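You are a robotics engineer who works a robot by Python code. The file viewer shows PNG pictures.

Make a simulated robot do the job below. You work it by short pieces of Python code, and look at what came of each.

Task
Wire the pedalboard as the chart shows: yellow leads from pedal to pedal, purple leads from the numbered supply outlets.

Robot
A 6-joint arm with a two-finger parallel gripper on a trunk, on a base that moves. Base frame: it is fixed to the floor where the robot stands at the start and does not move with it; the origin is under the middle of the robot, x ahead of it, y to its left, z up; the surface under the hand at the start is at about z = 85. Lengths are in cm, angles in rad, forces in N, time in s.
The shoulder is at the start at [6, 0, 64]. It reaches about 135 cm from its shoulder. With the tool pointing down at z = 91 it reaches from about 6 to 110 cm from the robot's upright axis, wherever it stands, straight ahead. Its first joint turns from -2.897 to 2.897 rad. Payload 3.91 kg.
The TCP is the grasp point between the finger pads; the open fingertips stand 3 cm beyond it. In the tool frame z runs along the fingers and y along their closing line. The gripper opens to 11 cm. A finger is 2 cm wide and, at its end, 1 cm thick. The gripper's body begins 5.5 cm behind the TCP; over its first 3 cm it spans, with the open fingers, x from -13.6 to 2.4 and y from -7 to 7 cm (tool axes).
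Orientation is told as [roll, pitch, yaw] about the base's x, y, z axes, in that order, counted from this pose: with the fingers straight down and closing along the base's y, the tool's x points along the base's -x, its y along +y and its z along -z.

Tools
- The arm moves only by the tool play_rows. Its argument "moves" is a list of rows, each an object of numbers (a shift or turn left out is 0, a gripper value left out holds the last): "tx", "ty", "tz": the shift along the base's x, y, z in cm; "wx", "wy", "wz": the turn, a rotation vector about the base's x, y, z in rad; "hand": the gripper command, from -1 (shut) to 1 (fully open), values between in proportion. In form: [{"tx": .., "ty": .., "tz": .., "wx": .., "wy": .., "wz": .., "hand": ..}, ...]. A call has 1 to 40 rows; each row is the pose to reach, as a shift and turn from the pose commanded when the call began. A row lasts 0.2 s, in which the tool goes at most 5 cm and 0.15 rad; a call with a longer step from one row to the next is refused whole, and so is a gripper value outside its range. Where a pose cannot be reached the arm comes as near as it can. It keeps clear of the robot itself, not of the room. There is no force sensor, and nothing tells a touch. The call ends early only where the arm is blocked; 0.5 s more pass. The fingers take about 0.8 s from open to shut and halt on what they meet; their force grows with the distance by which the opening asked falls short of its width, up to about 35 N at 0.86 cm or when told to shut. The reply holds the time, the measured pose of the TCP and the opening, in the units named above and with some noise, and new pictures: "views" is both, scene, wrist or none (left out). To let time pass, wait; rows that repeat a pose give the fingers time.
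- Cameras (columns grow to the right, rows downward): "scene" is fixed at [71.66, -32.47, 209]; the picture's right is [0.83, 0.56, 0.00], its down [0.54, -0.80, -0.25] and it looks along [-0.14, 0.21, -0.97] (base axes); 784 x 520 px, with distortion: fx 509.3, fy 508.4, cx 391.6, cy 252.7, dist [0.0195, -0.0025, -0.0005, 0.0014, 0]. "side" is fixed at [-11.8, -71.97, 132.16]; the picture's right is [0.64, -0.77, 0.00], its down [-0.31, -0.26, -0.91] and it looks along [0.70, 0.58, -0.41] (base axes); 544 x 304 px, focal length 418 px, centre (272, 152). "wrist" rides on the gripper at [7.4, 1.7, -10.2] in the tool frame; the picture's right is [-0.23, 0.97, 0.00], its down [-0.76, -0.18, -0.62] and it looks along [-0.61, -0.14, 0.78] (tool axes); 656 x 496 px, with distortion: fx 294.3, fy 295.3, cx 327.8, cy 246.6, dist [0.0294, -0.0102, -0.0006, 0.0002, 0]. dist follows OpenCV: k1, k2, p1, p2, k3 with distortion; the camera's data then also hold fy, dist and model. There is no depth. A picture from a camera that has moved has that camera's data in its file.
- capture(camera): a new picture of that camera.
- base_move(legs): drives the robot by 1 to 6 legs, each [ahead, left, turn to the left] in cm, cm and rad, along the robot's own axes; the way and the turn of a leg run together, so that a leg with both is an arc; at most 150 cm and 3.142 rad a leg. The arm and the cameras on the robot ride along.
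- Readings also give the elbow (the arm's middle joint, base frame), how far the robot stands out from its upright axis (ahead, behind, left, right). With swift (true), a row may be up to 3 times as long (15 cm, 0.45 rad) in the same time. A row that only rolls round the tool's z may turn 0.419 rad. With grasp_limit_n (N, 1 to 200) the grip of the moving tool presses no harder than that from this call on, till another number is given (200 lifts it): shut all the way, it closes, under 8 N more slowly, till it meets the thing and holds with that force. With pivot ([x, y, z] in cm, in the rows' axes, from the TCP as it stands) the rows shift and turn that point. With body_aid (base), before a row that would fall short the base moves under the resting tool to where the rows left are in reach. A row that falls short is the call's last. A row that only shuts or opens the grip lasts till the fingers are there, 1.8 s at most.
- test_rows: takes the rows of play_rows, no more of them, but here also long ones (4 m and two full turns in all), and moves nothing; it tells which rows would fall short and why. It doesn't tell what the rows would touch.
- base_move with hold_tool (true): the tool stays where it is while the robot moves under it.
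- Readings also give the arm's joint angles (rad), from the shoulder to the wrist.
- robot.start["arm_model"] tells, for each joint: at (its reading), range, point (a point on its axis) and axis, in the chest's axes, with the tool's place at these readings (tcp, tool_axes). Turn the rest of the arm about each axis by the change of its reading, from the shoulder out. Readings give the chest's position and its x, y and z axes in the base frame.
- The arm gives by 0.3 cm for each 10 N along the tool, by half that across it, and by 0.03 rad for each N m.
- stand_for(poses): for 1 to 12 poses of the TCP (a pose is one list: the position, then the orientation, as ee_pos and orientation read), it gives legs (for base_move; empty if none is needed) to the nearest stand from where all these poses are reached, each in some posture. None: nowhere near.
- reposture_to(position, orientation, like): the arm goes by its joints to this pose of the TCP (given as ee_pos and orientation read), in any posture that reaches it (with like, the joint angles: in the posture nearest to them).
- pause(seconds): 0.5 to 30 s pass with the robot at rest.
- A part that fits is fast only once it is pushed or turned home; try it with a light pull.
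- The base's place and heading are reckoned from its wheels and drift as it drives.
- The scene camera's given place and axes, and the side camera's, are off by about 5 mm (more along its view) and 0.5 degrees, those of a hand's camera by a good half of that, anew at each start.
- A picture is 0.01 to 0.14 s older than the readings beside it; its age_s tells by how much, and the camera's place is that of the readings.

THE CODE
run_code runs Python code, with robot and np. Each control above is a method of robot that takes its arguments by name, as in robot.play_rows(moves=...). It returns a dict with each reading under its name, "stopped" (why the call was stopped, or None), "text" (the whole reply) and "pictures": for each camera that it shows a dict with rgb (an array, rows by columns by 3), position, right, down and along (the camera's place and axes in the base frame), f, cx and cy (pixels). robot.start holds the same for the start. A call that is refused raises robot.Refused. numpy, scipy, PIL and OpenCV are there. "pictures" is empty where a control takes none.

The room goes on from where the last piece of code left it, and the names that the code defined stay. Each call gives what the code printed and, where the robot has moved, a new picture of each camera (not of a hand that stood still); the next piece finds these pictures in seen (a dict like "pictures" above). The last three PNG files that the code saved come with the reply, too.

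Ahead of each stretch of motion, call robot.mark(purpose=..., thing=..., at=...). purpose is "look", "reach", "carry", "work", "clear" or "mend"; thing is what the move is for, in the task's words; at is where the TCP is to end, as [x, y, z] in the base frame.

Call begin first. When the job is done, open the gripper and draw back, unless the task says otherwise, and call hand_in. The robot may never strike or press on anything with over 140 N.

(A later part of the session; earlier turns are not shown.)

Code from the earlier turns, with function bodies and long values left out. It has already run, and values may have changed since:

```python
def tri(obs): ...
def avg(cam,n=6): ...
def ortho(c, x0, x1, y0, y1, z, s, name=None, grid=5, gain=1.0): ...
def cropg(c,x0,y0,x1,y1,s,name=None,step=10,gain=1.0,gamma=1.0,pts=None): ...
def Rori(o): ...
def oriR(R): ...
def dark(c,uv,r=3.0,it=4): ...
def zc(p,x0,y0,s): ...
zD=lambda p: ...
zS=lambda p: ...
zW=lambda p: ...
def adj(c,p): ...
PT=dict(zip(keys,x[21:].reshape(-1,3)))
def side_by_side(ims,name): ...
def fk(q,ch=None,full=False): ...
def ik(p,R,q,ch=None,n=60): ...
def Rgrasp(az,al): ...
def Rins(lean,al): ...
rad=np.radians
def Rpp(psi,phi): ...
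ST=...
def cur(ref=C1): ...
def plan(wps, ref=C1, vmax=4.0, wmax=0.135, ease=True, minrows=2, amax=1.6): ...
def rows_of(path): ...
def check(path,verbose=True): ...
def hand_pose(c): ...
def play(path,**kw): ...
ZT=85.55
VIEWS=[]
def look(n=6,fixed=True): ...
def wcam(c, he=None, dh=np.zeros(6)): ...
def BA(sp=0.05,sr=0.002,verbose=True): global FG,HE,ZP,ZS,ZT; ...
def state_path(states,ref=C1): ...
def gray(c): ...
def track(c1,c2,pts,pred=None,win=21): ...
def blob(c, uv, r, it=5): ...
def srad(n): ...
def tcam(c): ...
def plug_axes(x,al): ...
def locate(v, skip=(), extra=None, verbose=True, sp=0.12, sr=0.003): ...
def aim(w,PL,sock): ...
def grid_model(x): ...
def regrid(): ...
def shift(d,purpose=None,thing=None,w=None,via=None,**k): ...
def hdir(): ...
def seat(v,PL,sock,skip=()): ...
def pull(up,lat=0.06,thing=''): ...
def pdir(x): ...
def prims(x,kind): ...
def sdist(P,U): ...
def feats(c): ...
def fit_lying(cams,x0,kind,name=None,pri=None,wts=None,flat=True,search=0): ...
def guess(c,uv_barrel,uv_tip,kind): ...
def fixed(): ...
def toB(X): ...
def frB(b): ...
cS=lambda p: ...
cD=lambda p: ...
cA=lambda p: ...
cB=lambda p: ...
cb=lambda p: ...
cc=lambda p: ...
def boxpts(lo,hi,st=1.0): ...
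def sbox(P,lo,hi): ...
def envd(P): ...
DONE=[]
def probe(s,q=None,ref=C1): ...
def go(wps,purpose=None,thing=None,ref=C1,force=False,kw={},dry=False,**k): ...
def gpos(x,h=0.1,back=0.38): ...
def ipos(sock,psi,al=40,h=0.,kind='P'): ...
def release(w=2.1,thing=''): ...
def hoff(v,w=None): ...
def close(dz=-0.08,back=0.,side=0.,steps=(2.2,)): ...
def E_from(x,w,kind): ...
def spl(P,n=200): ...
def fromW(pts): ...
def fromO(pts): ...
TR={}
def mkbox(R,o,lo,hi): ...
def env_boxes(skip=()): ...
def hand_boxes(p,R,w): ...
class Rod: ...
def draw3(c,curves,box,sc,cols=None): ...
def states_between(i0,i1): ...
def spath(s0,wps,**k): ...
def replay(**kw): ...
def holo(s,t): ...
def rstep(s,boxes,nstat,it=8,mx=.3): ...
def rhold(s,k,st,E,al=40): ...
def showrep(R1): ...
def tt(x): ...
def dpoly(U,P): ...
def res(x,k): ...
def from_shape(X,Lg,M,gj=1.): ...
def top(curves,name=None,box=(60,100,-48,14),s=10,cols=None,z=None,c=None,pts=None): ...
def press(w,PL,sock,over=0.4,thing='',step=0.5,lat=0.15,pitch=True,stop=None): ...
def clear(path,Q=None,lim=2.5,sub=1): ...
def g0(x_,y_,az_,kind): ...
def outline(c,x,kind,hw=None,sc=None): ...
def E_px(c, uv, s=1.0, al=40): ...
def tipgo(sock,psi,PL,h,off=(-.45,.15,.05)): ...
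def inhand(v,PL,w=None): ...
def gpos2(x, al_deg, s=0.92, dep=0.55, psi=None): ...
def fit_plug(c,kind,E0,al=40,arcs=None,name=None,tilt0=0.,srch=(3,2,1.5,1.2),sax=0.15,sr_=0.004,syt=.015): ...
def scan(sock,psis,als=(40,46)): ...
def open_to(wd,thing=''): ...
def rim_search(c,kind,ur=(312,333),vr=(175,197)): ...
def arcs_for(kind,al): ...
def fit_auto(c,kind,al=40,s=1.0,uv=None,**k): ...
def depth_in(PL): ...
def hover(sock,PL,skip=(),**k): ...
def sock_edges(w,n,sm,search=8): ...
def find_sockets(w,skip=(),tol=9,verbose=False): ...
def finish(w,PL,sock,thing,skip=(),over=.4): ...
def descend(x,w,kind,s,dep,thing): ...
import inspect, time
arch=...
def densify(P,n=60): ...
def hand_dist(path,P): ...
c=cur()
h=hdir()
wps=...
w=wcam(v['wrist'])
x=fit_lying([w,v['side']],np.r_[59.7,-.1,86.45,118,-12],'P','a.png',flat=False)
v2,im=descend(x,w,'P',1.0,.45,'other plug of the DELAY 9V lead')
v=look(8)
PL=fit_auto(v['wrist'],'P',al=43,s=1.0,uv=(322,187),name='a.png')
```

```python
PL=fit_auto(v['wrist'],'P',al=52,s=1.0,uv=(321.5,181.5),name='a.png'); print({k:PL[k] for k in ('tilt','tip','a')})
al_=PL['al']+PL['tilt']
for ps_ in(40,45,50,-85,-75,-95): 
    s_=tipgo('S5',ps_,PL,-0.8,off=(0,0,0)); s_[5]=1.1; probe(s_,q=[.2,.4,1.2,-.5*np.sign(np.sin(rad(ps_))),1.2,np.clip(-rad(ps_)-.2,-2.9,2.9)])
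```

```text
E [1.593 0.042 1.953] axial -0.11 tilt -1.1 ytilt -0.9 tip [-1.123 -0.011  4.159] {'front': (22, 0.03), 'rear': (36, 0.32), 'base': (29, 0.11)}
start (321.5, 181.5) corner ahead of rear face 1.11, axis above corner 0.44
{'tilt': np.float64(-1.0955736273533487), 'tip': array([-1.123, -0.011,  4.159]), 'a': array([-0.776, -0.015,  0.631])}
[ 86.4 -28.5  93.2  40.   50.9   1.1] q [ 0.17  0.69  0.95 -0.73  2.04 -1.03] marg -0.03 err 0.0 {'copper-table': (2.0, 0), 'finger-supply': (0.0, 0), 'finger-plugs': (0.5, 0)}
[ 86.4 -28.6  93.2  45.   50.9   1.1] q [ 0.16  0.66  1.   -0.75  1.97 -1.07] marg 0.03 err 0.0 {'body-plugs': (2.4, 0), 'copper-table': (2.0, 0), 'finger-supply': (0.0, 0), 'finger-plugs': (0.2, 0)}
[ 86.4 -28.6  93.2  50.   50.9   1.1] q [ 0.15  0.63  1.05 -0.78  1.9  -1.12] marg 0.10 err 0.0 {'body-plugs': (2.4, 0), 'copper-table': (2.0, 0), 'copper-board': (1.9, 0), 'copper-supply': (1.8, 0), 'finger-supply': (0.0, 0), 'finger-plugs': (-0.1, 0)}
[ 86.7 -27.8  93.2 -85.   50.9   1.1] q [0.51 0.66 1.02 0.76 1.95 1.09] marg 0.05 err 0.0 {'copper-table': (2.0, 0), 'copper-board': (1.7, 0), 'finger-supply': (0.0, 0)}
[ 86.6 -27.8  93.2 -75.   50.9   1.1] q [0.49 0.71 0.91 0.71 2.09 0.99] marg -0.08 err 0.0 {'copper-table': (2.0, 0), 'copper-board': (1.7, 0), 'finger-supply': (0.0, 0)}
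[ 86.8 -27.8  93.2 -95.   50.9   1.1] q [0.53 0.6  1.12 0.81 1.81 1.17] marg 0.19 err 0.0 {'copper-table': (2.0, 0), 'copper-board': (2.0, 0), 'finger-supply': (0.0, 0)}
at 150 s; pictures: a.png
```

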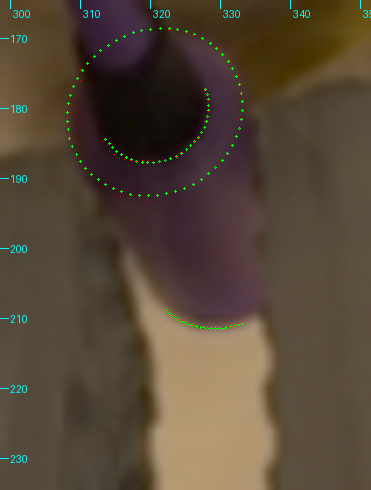

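```python
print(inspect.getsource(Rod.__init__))
print(TR['P1'][:5],TR['P1'].shape)
v=look(4)
cabD=np.array([PT['DEL_9V']+[0,0,2.7],PT['DEL_9V']+[0,0,3.7],[77.2,-16.3,97.6],[77.9,-18.3,98.3],[76.5,-20.8,96.2],[73,-22.2,93.5],[69,-22.2,92.2],[65.8,-20,91.9],[64.3,-15,90.8],[63,-8,88.4],[61.2,-2.3,86.7],[60.6,-1.1,86.6]])
side_by_side([draw3(v['scene'],[densify(cabD)],(380,260,480,370),7),draw3(v['side'],[densify(cabD)],(225,90,360,170),7)],'a.png')
print(np.linalg.norm(np.diff(densify(cabD),axis=0),axis=1).sum())
```

```text
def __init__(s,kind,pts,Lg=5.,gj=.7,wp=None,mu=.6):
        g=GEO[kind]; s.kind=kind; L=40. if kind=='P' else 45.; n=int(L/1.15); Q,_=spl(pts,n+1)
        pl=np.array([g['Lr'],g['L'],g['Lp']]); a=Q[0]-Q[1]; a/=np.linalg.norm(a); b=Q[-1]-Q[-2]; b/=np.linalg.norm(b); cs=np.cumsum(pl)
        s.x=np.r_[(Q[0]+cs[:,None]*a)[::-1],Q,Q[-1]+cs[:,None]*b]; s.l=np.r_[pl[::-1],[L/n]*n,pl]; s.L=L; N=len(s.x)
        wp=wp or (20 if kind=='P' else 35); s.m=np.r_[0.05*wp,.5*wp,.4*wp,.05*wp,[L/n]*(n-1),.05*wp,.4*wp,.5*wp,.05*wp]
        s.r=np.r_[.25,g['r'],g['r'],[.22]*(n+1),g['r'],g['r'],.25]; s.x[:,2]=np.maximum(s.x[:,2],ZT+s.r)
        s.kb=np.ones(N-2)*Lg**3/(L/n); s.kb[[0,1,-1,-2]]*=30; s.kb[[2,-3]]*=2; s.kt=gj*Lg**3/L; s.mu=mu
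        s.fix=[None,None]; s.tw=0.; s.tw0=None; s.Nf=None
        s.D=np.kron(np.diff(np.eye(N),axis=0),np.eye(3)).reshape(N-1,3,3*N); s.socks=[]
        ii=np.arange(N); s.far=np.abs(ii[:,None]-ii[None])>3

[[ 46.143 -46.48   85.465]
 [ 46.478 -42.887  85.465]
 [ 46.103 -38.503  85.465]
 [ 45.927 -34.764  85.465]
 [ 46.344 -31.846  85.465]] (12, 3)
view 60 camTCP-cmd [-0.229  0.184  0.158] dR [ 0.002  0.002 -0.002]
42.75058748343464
at 150 s; pictures: a.png
```

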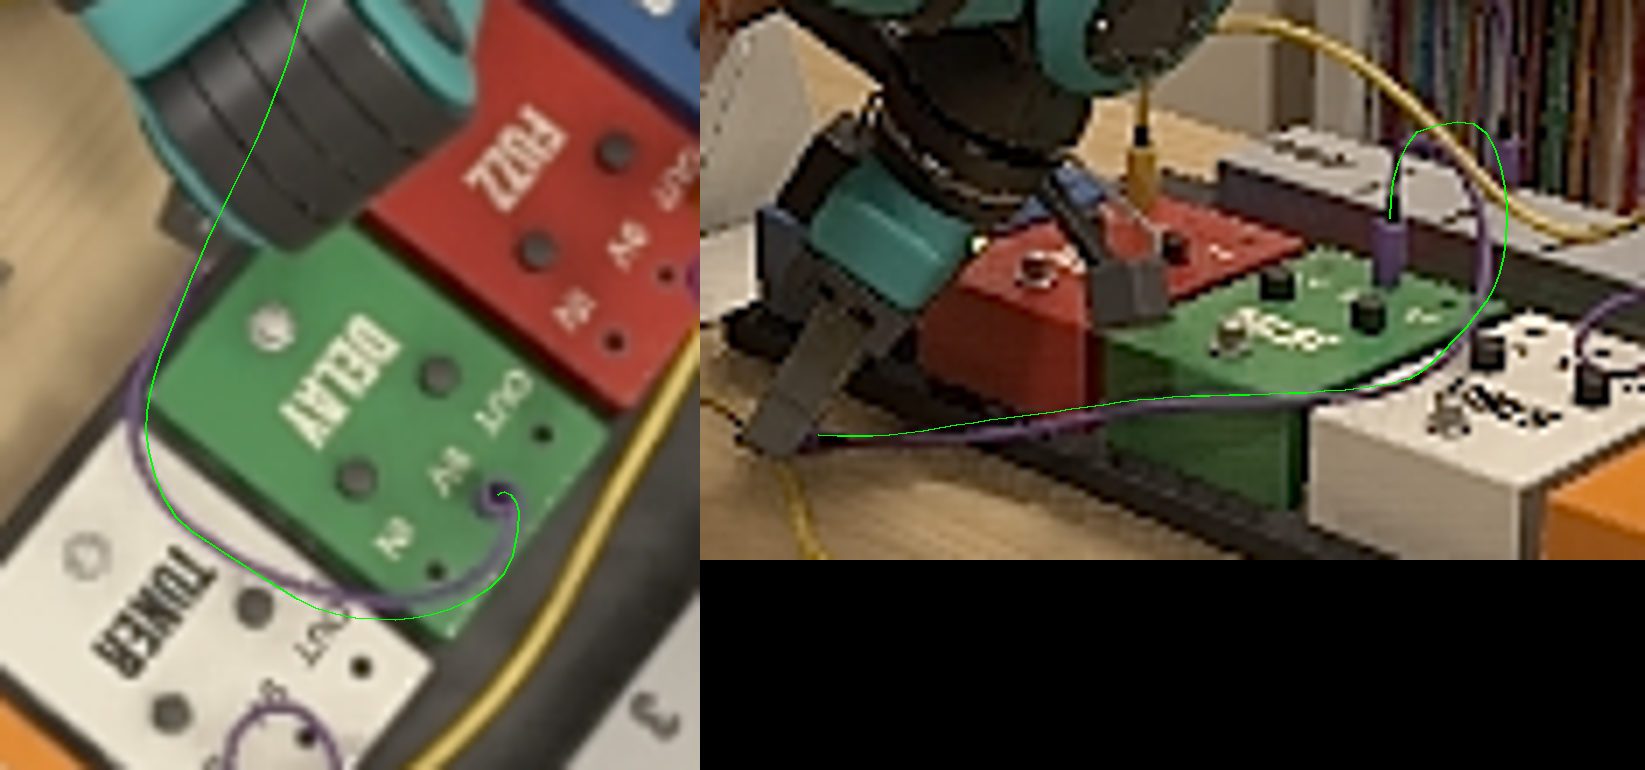

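```python
al_=PL['al']+PL['tilt']
def mkrod(pts,sock,psi1,kind='P',Lg=6.5):
    rod=Rod(kind,np.array(pts),Lg=Lg); rod.socks=[sock]
    rod.fix=[(PT[sock]+[0,0,2.7],np.array([0,0,-1.]),np.array([np.cos(rad(psi1)),np.sin(rad(psi1)),0])),None]; return rod
def simroute(wps,pts,sock,psi1,PL,kind='P',Lg=6.5):
    rod=mkrod(pts,sock,psi1,kind,Lg); s0=cur(); al_=PL['al']+PL['tilt']
    rod.follow([s0,s0],1,E=PL['E'],al=al_); rec=[]
    rod.follow(spath(s0,wps),1,E=PL['E'],al=al_,rec=rec); X1=rod.x.copy(); tw=np.degrees(rod.tw); rod.rest(40)
    return rod.x.copy(),tw,rec
t0=time.time()
c=cur(); up=np.r_[c[:3]+[-.5,-.5,5],113,-28,0]
routes={
 'front45':[up,[60,-12,101,105,5,0],[68,-27,108,80,30,0],[83,-30,106,52,35,0],tipgo('S5',45,PL,-.8)],
 'direct45':[up,[64,-6,104,100,5,0],[76,-19,113,70,25,0],[85,-28,107,50,35,0],tipgo('S5',45,PL,-.8)],
 'back-90':[up,[66,-2,105,70,5,0],[80,-10,113,0,10,0],[87,-24,107,-65,35,0],tipgo('S5',-90,PL,-.8)],
 'front-90':[up,[60,-12,101,70,0,0],[68,-27,108,-10,10,0],[83,-30,106,-75,35,0],tipgo('S5',-90,PL,-.8)]}
SIM={}
for k_,wp_ in routes.items():
    SIM[k_]=simroute(wp_,cabD[1:-1],'DEL_9V',157,PL); print(k_,SIM[k_][1],time.time()-t0)
side_by_side([draw3(v['scene'],[s_[0] for s_ in SIM.values()],(380,290,500,420),6),draw3(v['side'],[s_[0] for s_ in SIM.values()],(280,60,420,170),7)],'a.png')
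```

```text
front45 -142.59550478380515 2.6471290588378906
direct45 -78.06357961355008 5.249370098114014
back-90 -67.31533431232178 7.785459041595459
front-90 -81.13090439618043 10.246456384658813
at 150 s; pictures: a.png
```

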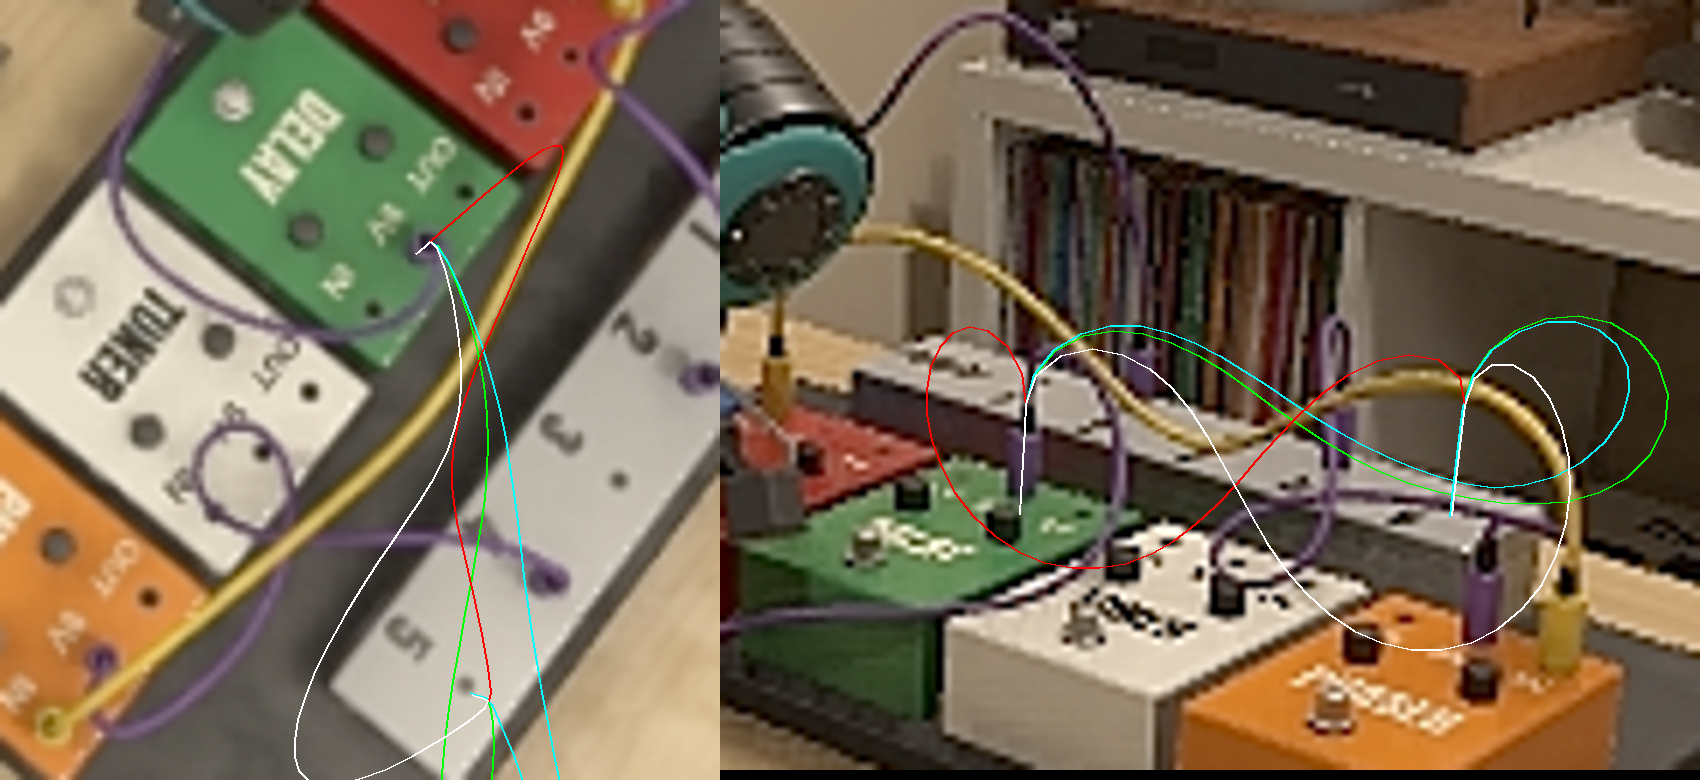

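```python
c=cur(); e=c.copy(); e[5]=1.8; e[:3]+=-hdir()*0.15+[0,0,0.12]; e[4]=-34
probe(e)
robot.mark(purpose='mend',thing='other plug of the DELAY 9V lead, better grip',at=[float(t) for t in ST['p']])
play(state_path([np.r_[c[:5],1.8],e]))
v=look(8); w=wcam(v['wrist'])
xe=x.copy(); xe[3]=114
side_by_side([outline(w,xe,'P',hw=38,sc=6),cropg(v['wrist'],240,120,420,260,4,gamma=.6,step=20)],'a.png')
P_=fit_auto(v['wrist'],'P',al=42,s=.9,uv=(322,185),name='b.png')
```

```text
[ 60.5  -0.5  85.9 113.  -34.    1.8] q [ 0.2   0.06  1.91  0.48  1.54 -2.27] marg 0.47 err 0.0 {'body-pedals': (1.3, 0), 'body-knobs': (0.3, 0), 'cam-pedals': (0.7, 0), 'cam-knobs': (1.2, 0), 'finger-table': (0.7, 0), 'finger-board': (2.2, 0), 'finger-pedals': (1.8, 0)}
t 152.0 ee-cmd [-0.284  0.148  0.025] dR [ 0.    -0.002 -0.002] grip 1.78 q [ 0.194  0.051  1.916  0.482  1.536 -2.274]
view 61 camTCP-cmd [-0.137  0.136  0.168] dR [ 0.002 -0.004 -0.003]
E [ 1.332 -0.018  1.927] axial -0.12 tilt 0.9 ytilt 0.4 tip [-1.052  0.005  4.488] {'front': (21, 0.08), 'rear': (27, 0.34), 'base': (17, 0.17)}
start (322, 185) corner ahead of rear face 1.02, axis above corner 0.49
at 152 s; pictures: scene, wrist, side, a.png, b.png
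```

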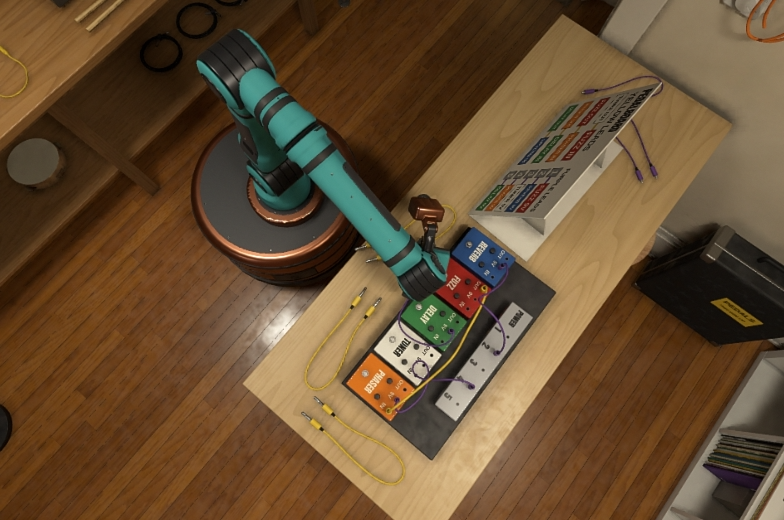

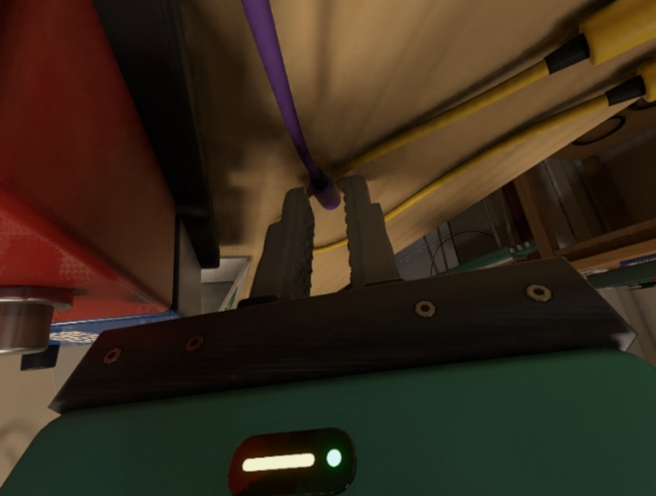

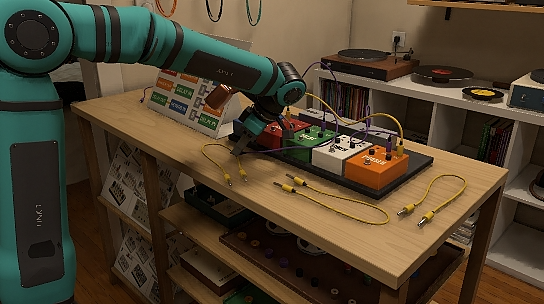

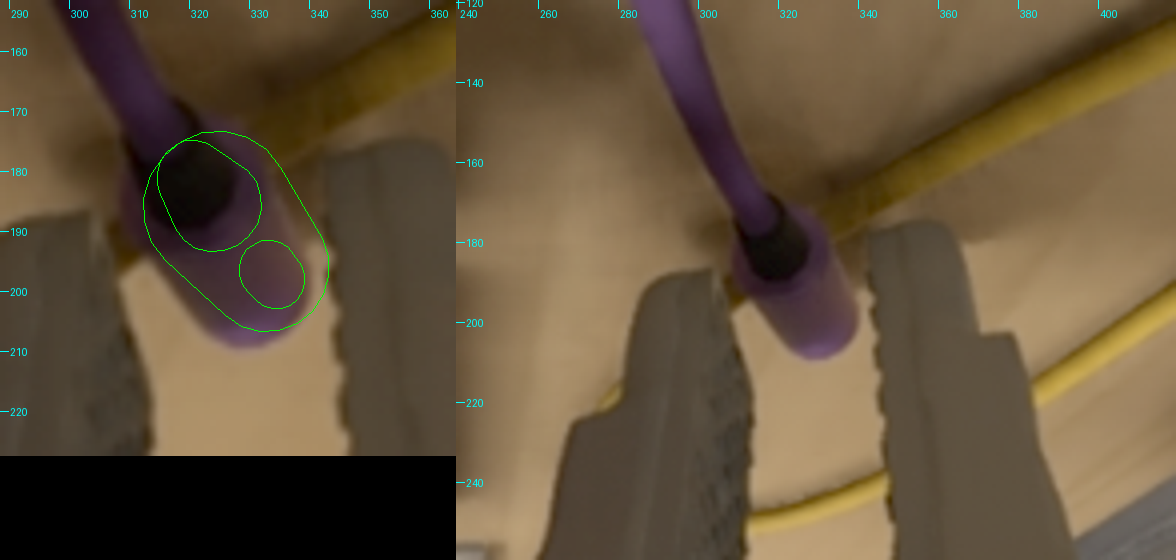

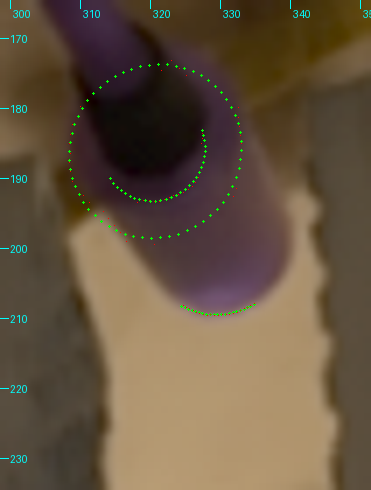

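```python
close(dz=0.02,back=0.08,side=-0.04,steps=(1.45,))
v=look(8); PL=fit_auto(v['wrist'],'P',al=46,s=.9,uv=(321.5,183),srch=(1.5,1.2,1.0),name='a.png'); print({k:PL[k] for k in ('tilt','tip','a')})
```

```text
t 152.8 ee-cmd [-0.322  0.166 -0.015] dR [ 0.    -0.002 -0.003] grip 1.06 q [ 0.195  0.052  1.915  0.482  1.538 -2.274]
view 62 camTCP-cmd [-0.173  0.145  0.126] dR [ 0.002 -0.003 -0.002]
E [ 1.307 -0.03   2.269] axial 0.17 tilt 2.1 ytilt 0.7 tip [-1.296  0.013  4.608] {'front': (22, 0.05), 'rear': (38, 0.51), 'base': (29, 0.1)}
start (321.5, 183) corner ahead of rear face 0.73, axis above corner 0.34
{'tilt': np.float64(2.0539401659718086), 'tip': array([-1.296,  0.013,  4.608]), 'a': array([-0.744,  0.012,  0.668])}
at 153 s; pictures: scene, wrist, side, a.png
```

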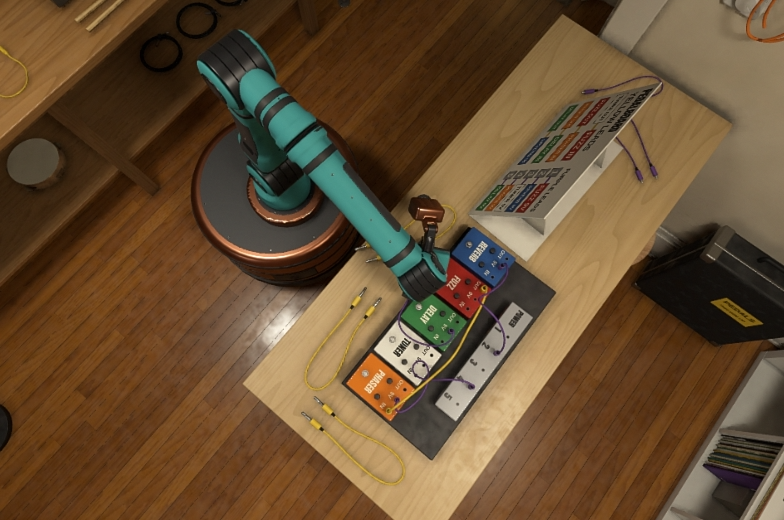

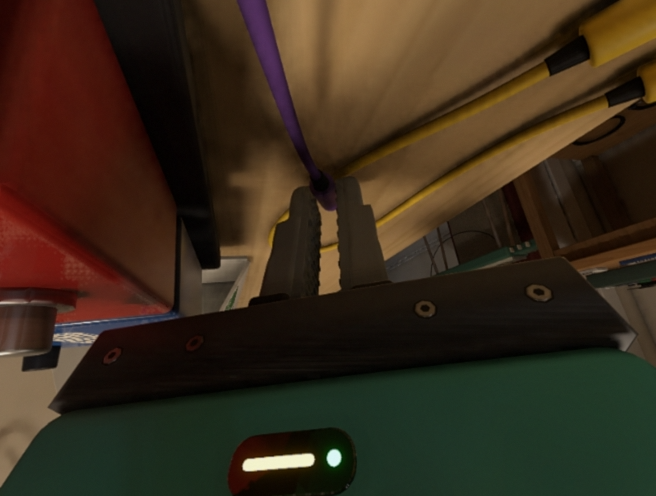

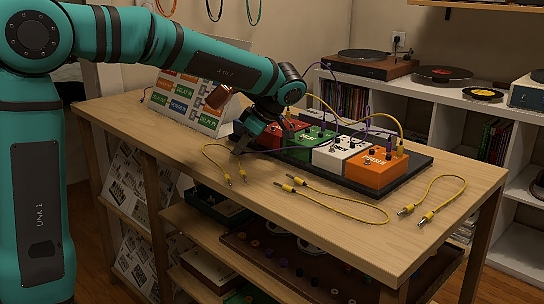

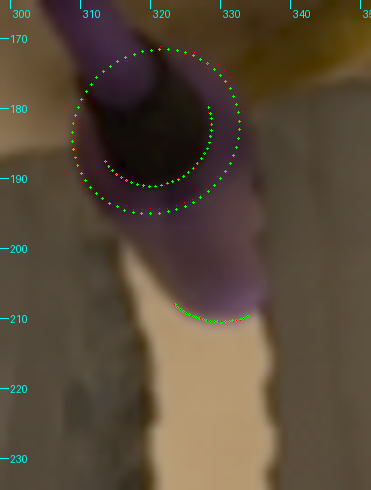

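```python
c=cur()
wps=[np.r_[c[:3]+[-.8,-.3,4.5],113,-29,0],[62,-7,102,102,0,0],[73,-21,111,74,22,0],[84,-29,106.5,53,30,0]]
e=tipgo('S5',44.5,PL,1.3); 
path=go(wps+[e],dry=True,vmax=3.4,wmax=.13); Q,m,bad=check(path,False); print(Q[-8:,4].round(2))
print(hand_dist(path,densify(arch)).min(1).round(1))
go(wps,'carry','purple lead to outlet 5',vmax=3.4,wmax=.13)
v=look(4)
ortho(v['scene'],60,100,-50,5,ZP,20,'a.png',gain=1.15)
cropg(v['side'],270,30,450,190,7,'b.png',gamma=.8,step=20)
```

```text
rows 22 ikerr 0.00 margin [2.642 1.388 0.672 2.137 0.006 0.743] qend [ 0.168  0.672  0.926 -0.725  2.001 -1.1  ]
{'body-knobs': (1.4, 0), 'cam-pedals': (2.1, 0), 'cam-knobs': (1.9, 0), 'finger-table': (2.0, 0), 'finger-plugs': (0.9, 21)}
[1.82 1.86 1.91 1.95 1.98 1.99 2.   2.  ]
[10.5 10.8 11.1 11.4 11.8 12.1 12.5 12.3 11.5 10.4  9.9  7.6  5.4  4.3  3.3  3.1  4.5  5.5  5.1  3.8  3.1  2.8]
rows 18 ikerr 0.00 margin [2.645 1.408 0.672 2.354 0.073 0.743] qend [ 0.217  0.545  0.851 -0.508  1.934 -1.281]
{'body-knobs': (1.4, 0), 'cam-pedals': (2.1, 0), 'cam-knobs': (1.9, 0), 'finger-table': (2.0, 0)}
t 157.4 ee-cmd [-0.114  0.21  -0.158] dR [ 0.003 -0.001  0.002] grip 1.06 q [ 0.216  0.524  0.876 -0.504  1.925 -1.278]
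view 63 camTCP-cmd [-0.148  0.172 -0.014] dR [ 0.002 -0.003  0.005]
at 157 s; pictures: scene, wrist, side, a.png, b.png
```

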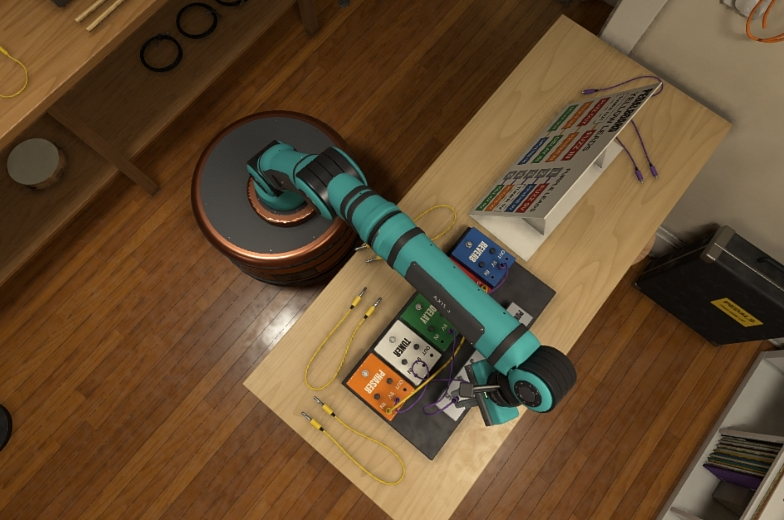

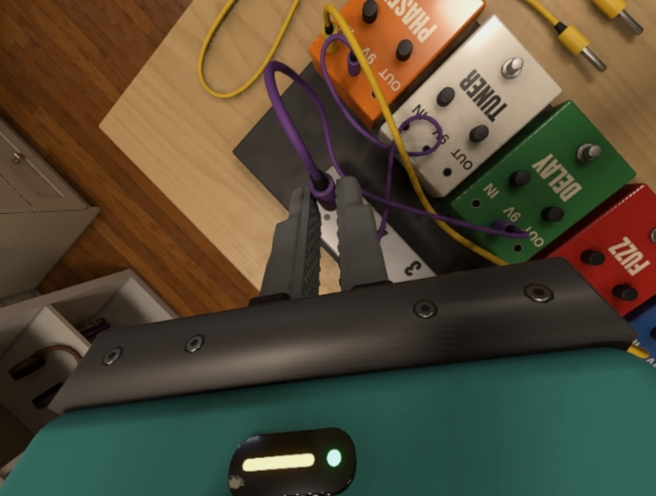

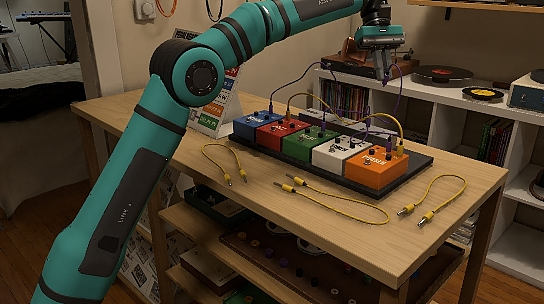

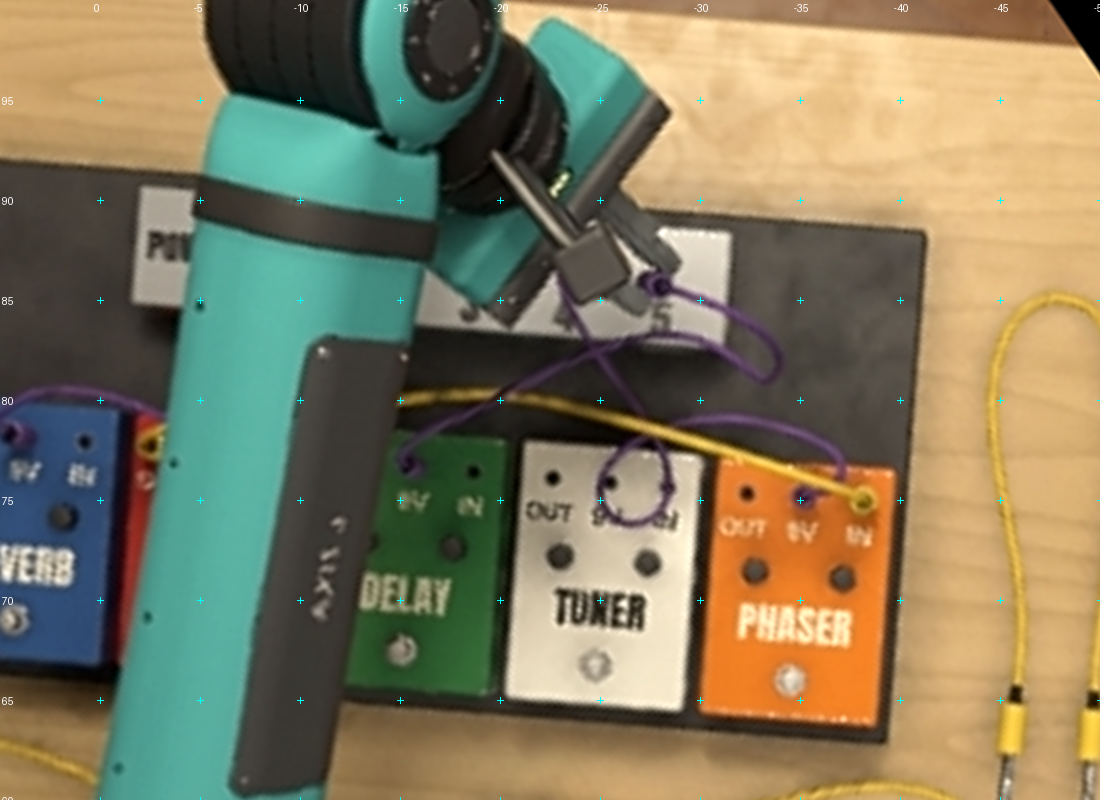

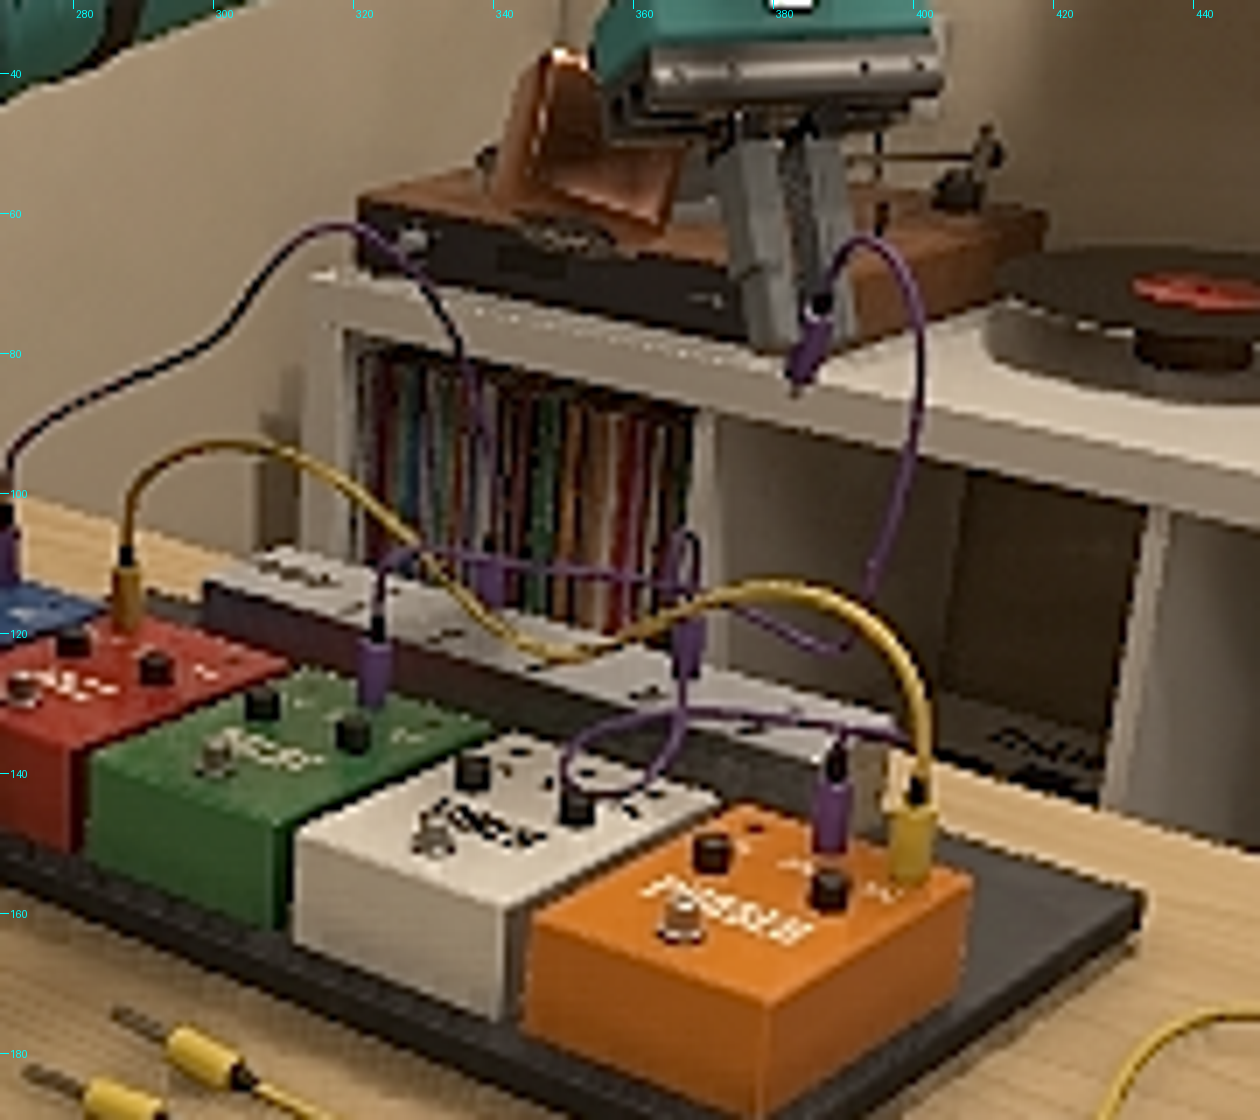

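```python
e=tipgo('S5',47,PL,1.2)
mid=np.r_[e[:3]+[-.3,-.3,4.5],49,41,0]
go([mid,e],'carry','purple lead to outlet 5',vmax=2.8,wmax=.13)
v,w,PL=hover('S5',PL,skip=['TUN_9V'])
```

```text
rows 7 ikerr 0.00 margin [2.65  1.403 0.815 2.127 0.041 1.732] qend [ 0.163  0.656  0.955 -0.735  1.966 -1.123]
{'finger-plugs': (0.8, 6), 'finger-supply': (2.4, 6)}
t 159.3 ee-cmd [-0.317  0.193 -0.013] dR [ 0.002  0.002 -0.001] grip 1.06 q [ 0.162  0.634  0.981 -0.731  1.96  -1.115]
view 64 camTCP-cmd [-0.266  0.168  0.051] dR [0.001 0.001 0.002]
E [ 1.352 -0.012  2.16 ] axial -0.11 tilt 1.7 ytilt 0.5 tip [-1.235  0.019  4.517] {'front': (21, 0.02), 'rear': (51, 0.2), 'base': (29, 0.1)}
start [320.544 183.015] corner ahead of rear face 0.84, axis above corner 0.38
dh [-0.138 -0.028  0.059 -0.001  0.001 -0.002] {'DEL_IN': [-0.0, -0.0], 'TUN_OUT': [-0.0, 0.1], 'TUN_IN': [0.0, -0.1], 'PHA_OUT': [0.0, 0.0]}
tip-socket [0.056 0.013 1.369] axis [-0.012  0.001 -1.   ] hand-cmd at tip [-0.408  0.139  0.112]
at 159 s; pictures: scene, wrist, side, a.png
```

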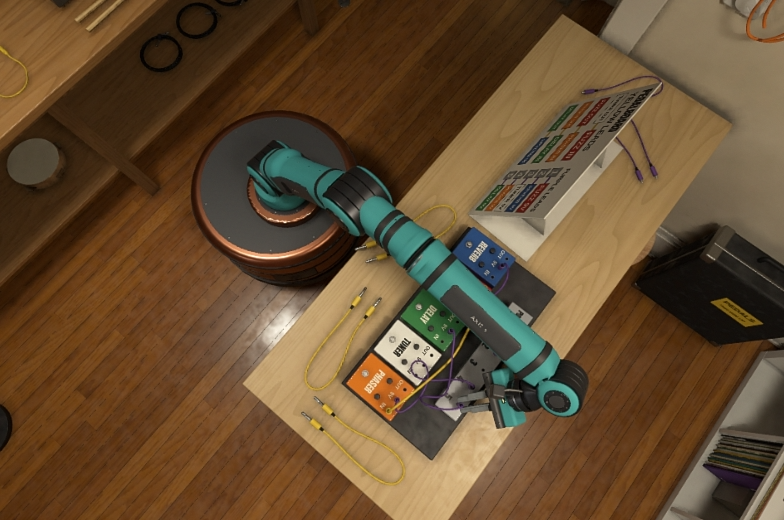

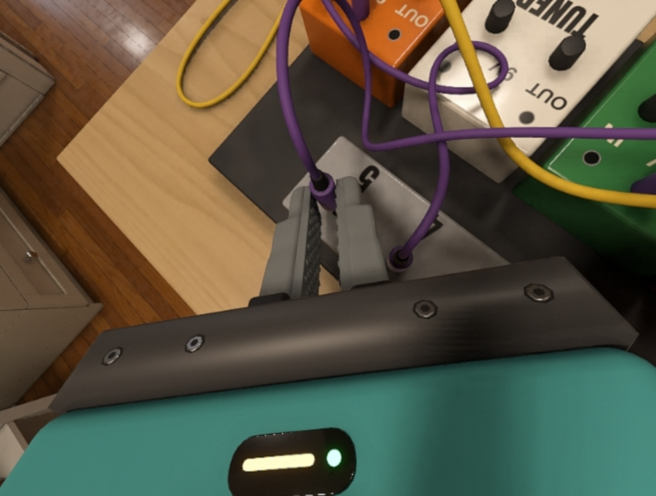

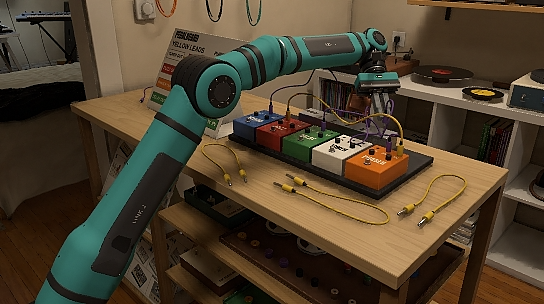

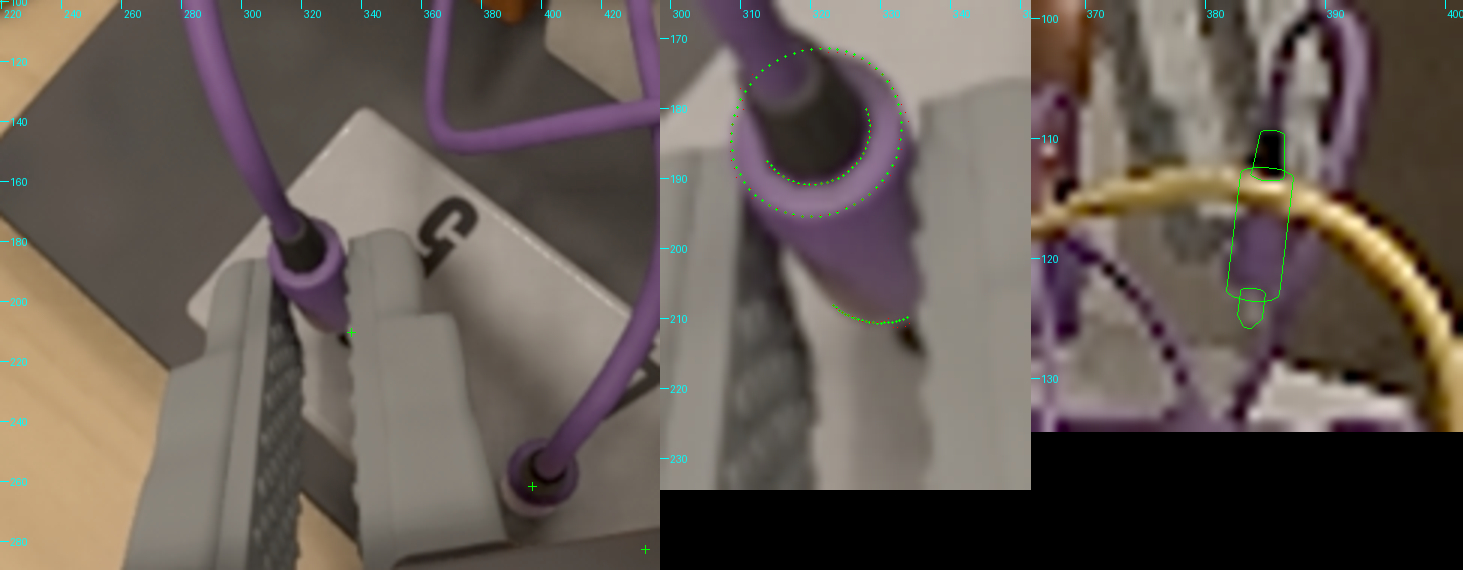

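```python
v=finish(w,PL,'S5','purple lead into outlet 5',skip=['TUN_9V'])
```

```text
dphi -0.4 {'finger-supply': (-0.1, 1), 'finger-plugs': (0.5, 0)}
t 161.1 ee-cmd [-0.269  0.192  0.296] dR [-0.007  0.005 -0.001] grip 1.06 q [ 0.162  0.634  1.026 -0.719  1.925 -1.084]
view 65 camTCP-cmd [-0.04   0.18   0.261] dR [-0.006  0.001  0.003]
n 2 front face - socket [ 0.039  0.047 -0.093] axis [-0.007  0.001 -1.   ] hand-cmd [-0.333  0.235  0.419]
give 0.31
E [1.359 0.004 2.061] axial -0.07 tilt 0.0 ytilt -0.1 tip [-1.158 -0.004  4.492] {'front': (22, 0.12), 'rear': (49, 0.2), 'base': (29, 0.1)}
start [320.629 183.14 ] corner ahead of rear face 0.91, axis above corner 0.43
t 161.7 ee-cmd [-0.307  0.111 -0.151] dR [ 0.003  0.003 -0.002] grip 1.06 q [ 0.164  0.634  1.023 -0.712  1.927 -1.086]
view 66 camTCP-cmd [-0.131  0.205 -0.156] dR [0.001 0.001 0.002]
n 2 front face - socket [ 0.051  0.056 -0.103] axis [-0.008  0.007 -1.   ] hand-cmd [-0.368  0.193 -0.048]
pull 0.16, rise -0.01
at 162 s; pictures: scene, wrist, side, b.png
```

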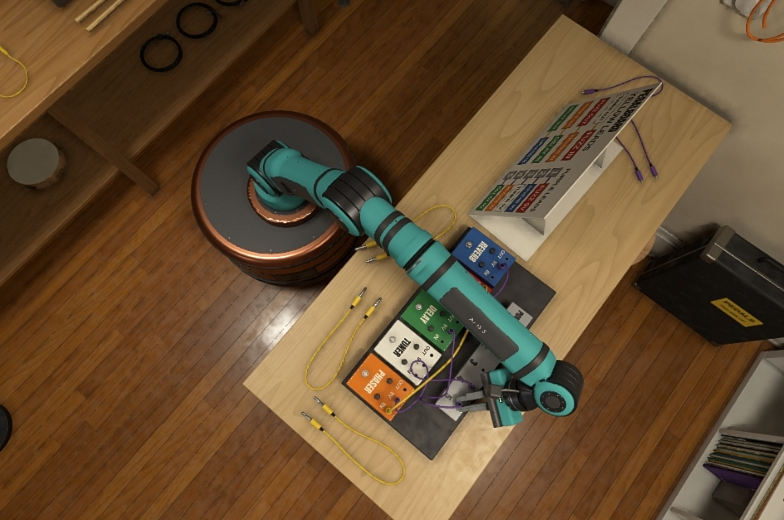

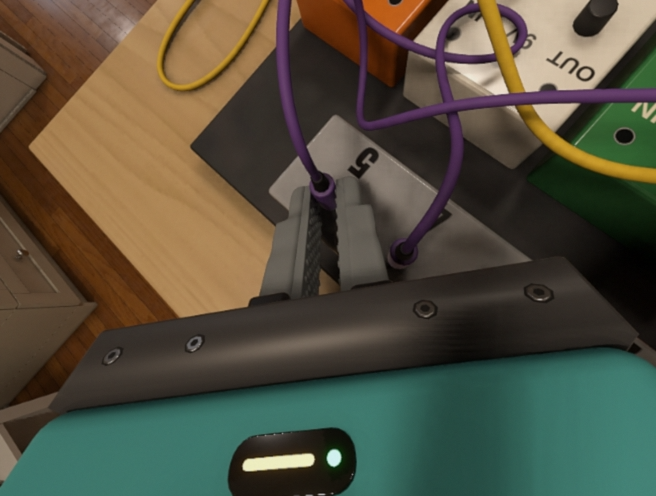

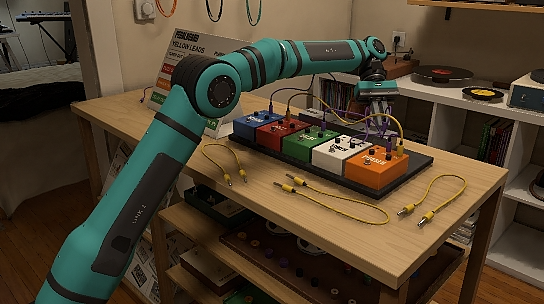

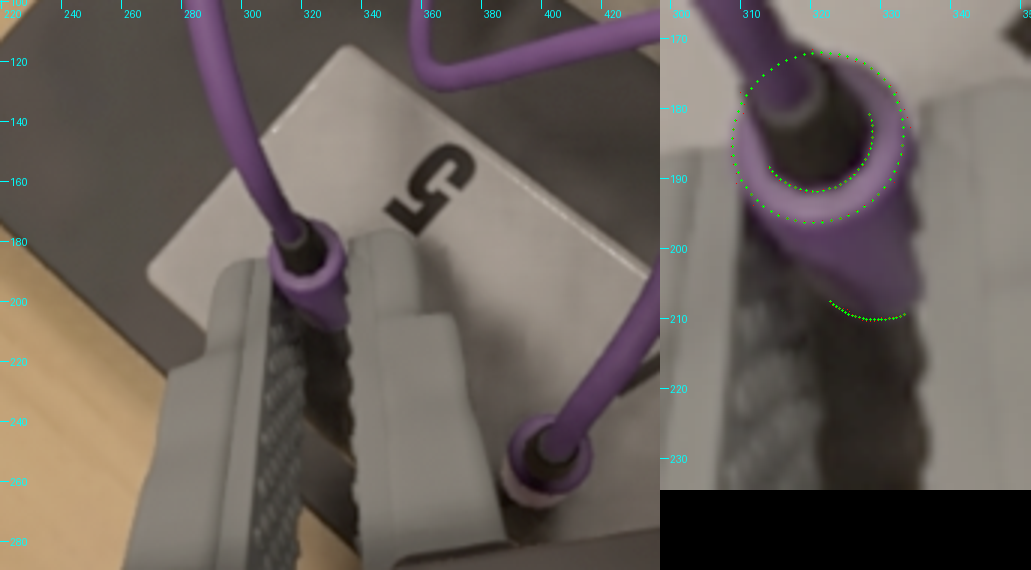

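```python
DONE.append('S5')
vA,vB,vC=VIEWS[53],VIEWS[64],VIEWS[65]
side_by_side([cropg(vA['wrist'],420,0,600,180,4,gamma=.8,step=20),cropg(vB['wrist'],380,0,560,180,4,gamma=.8,step=20)],'a.png')
v=look(4)
side_by_side([cropg(v['scene'],385,345,455,420,10,gamma=.8,step=10),cropg(v['side'],335,95,410,165,10,gamma=.8,step=10)],'b.png')
side_by_side([ortho(v['scene'],55,110,35,82,ZT+.3,18,gain=1.25),cropg(v['side'],120,70,180,120,14,gamma=.7)],'c.png')
```

```text
view 67 camTCP-cmd [-0.131  0.205 -0.156] dR [0.001 0.001 0.002]
at 162 s; pictures: a.png, b.png, c.png
```

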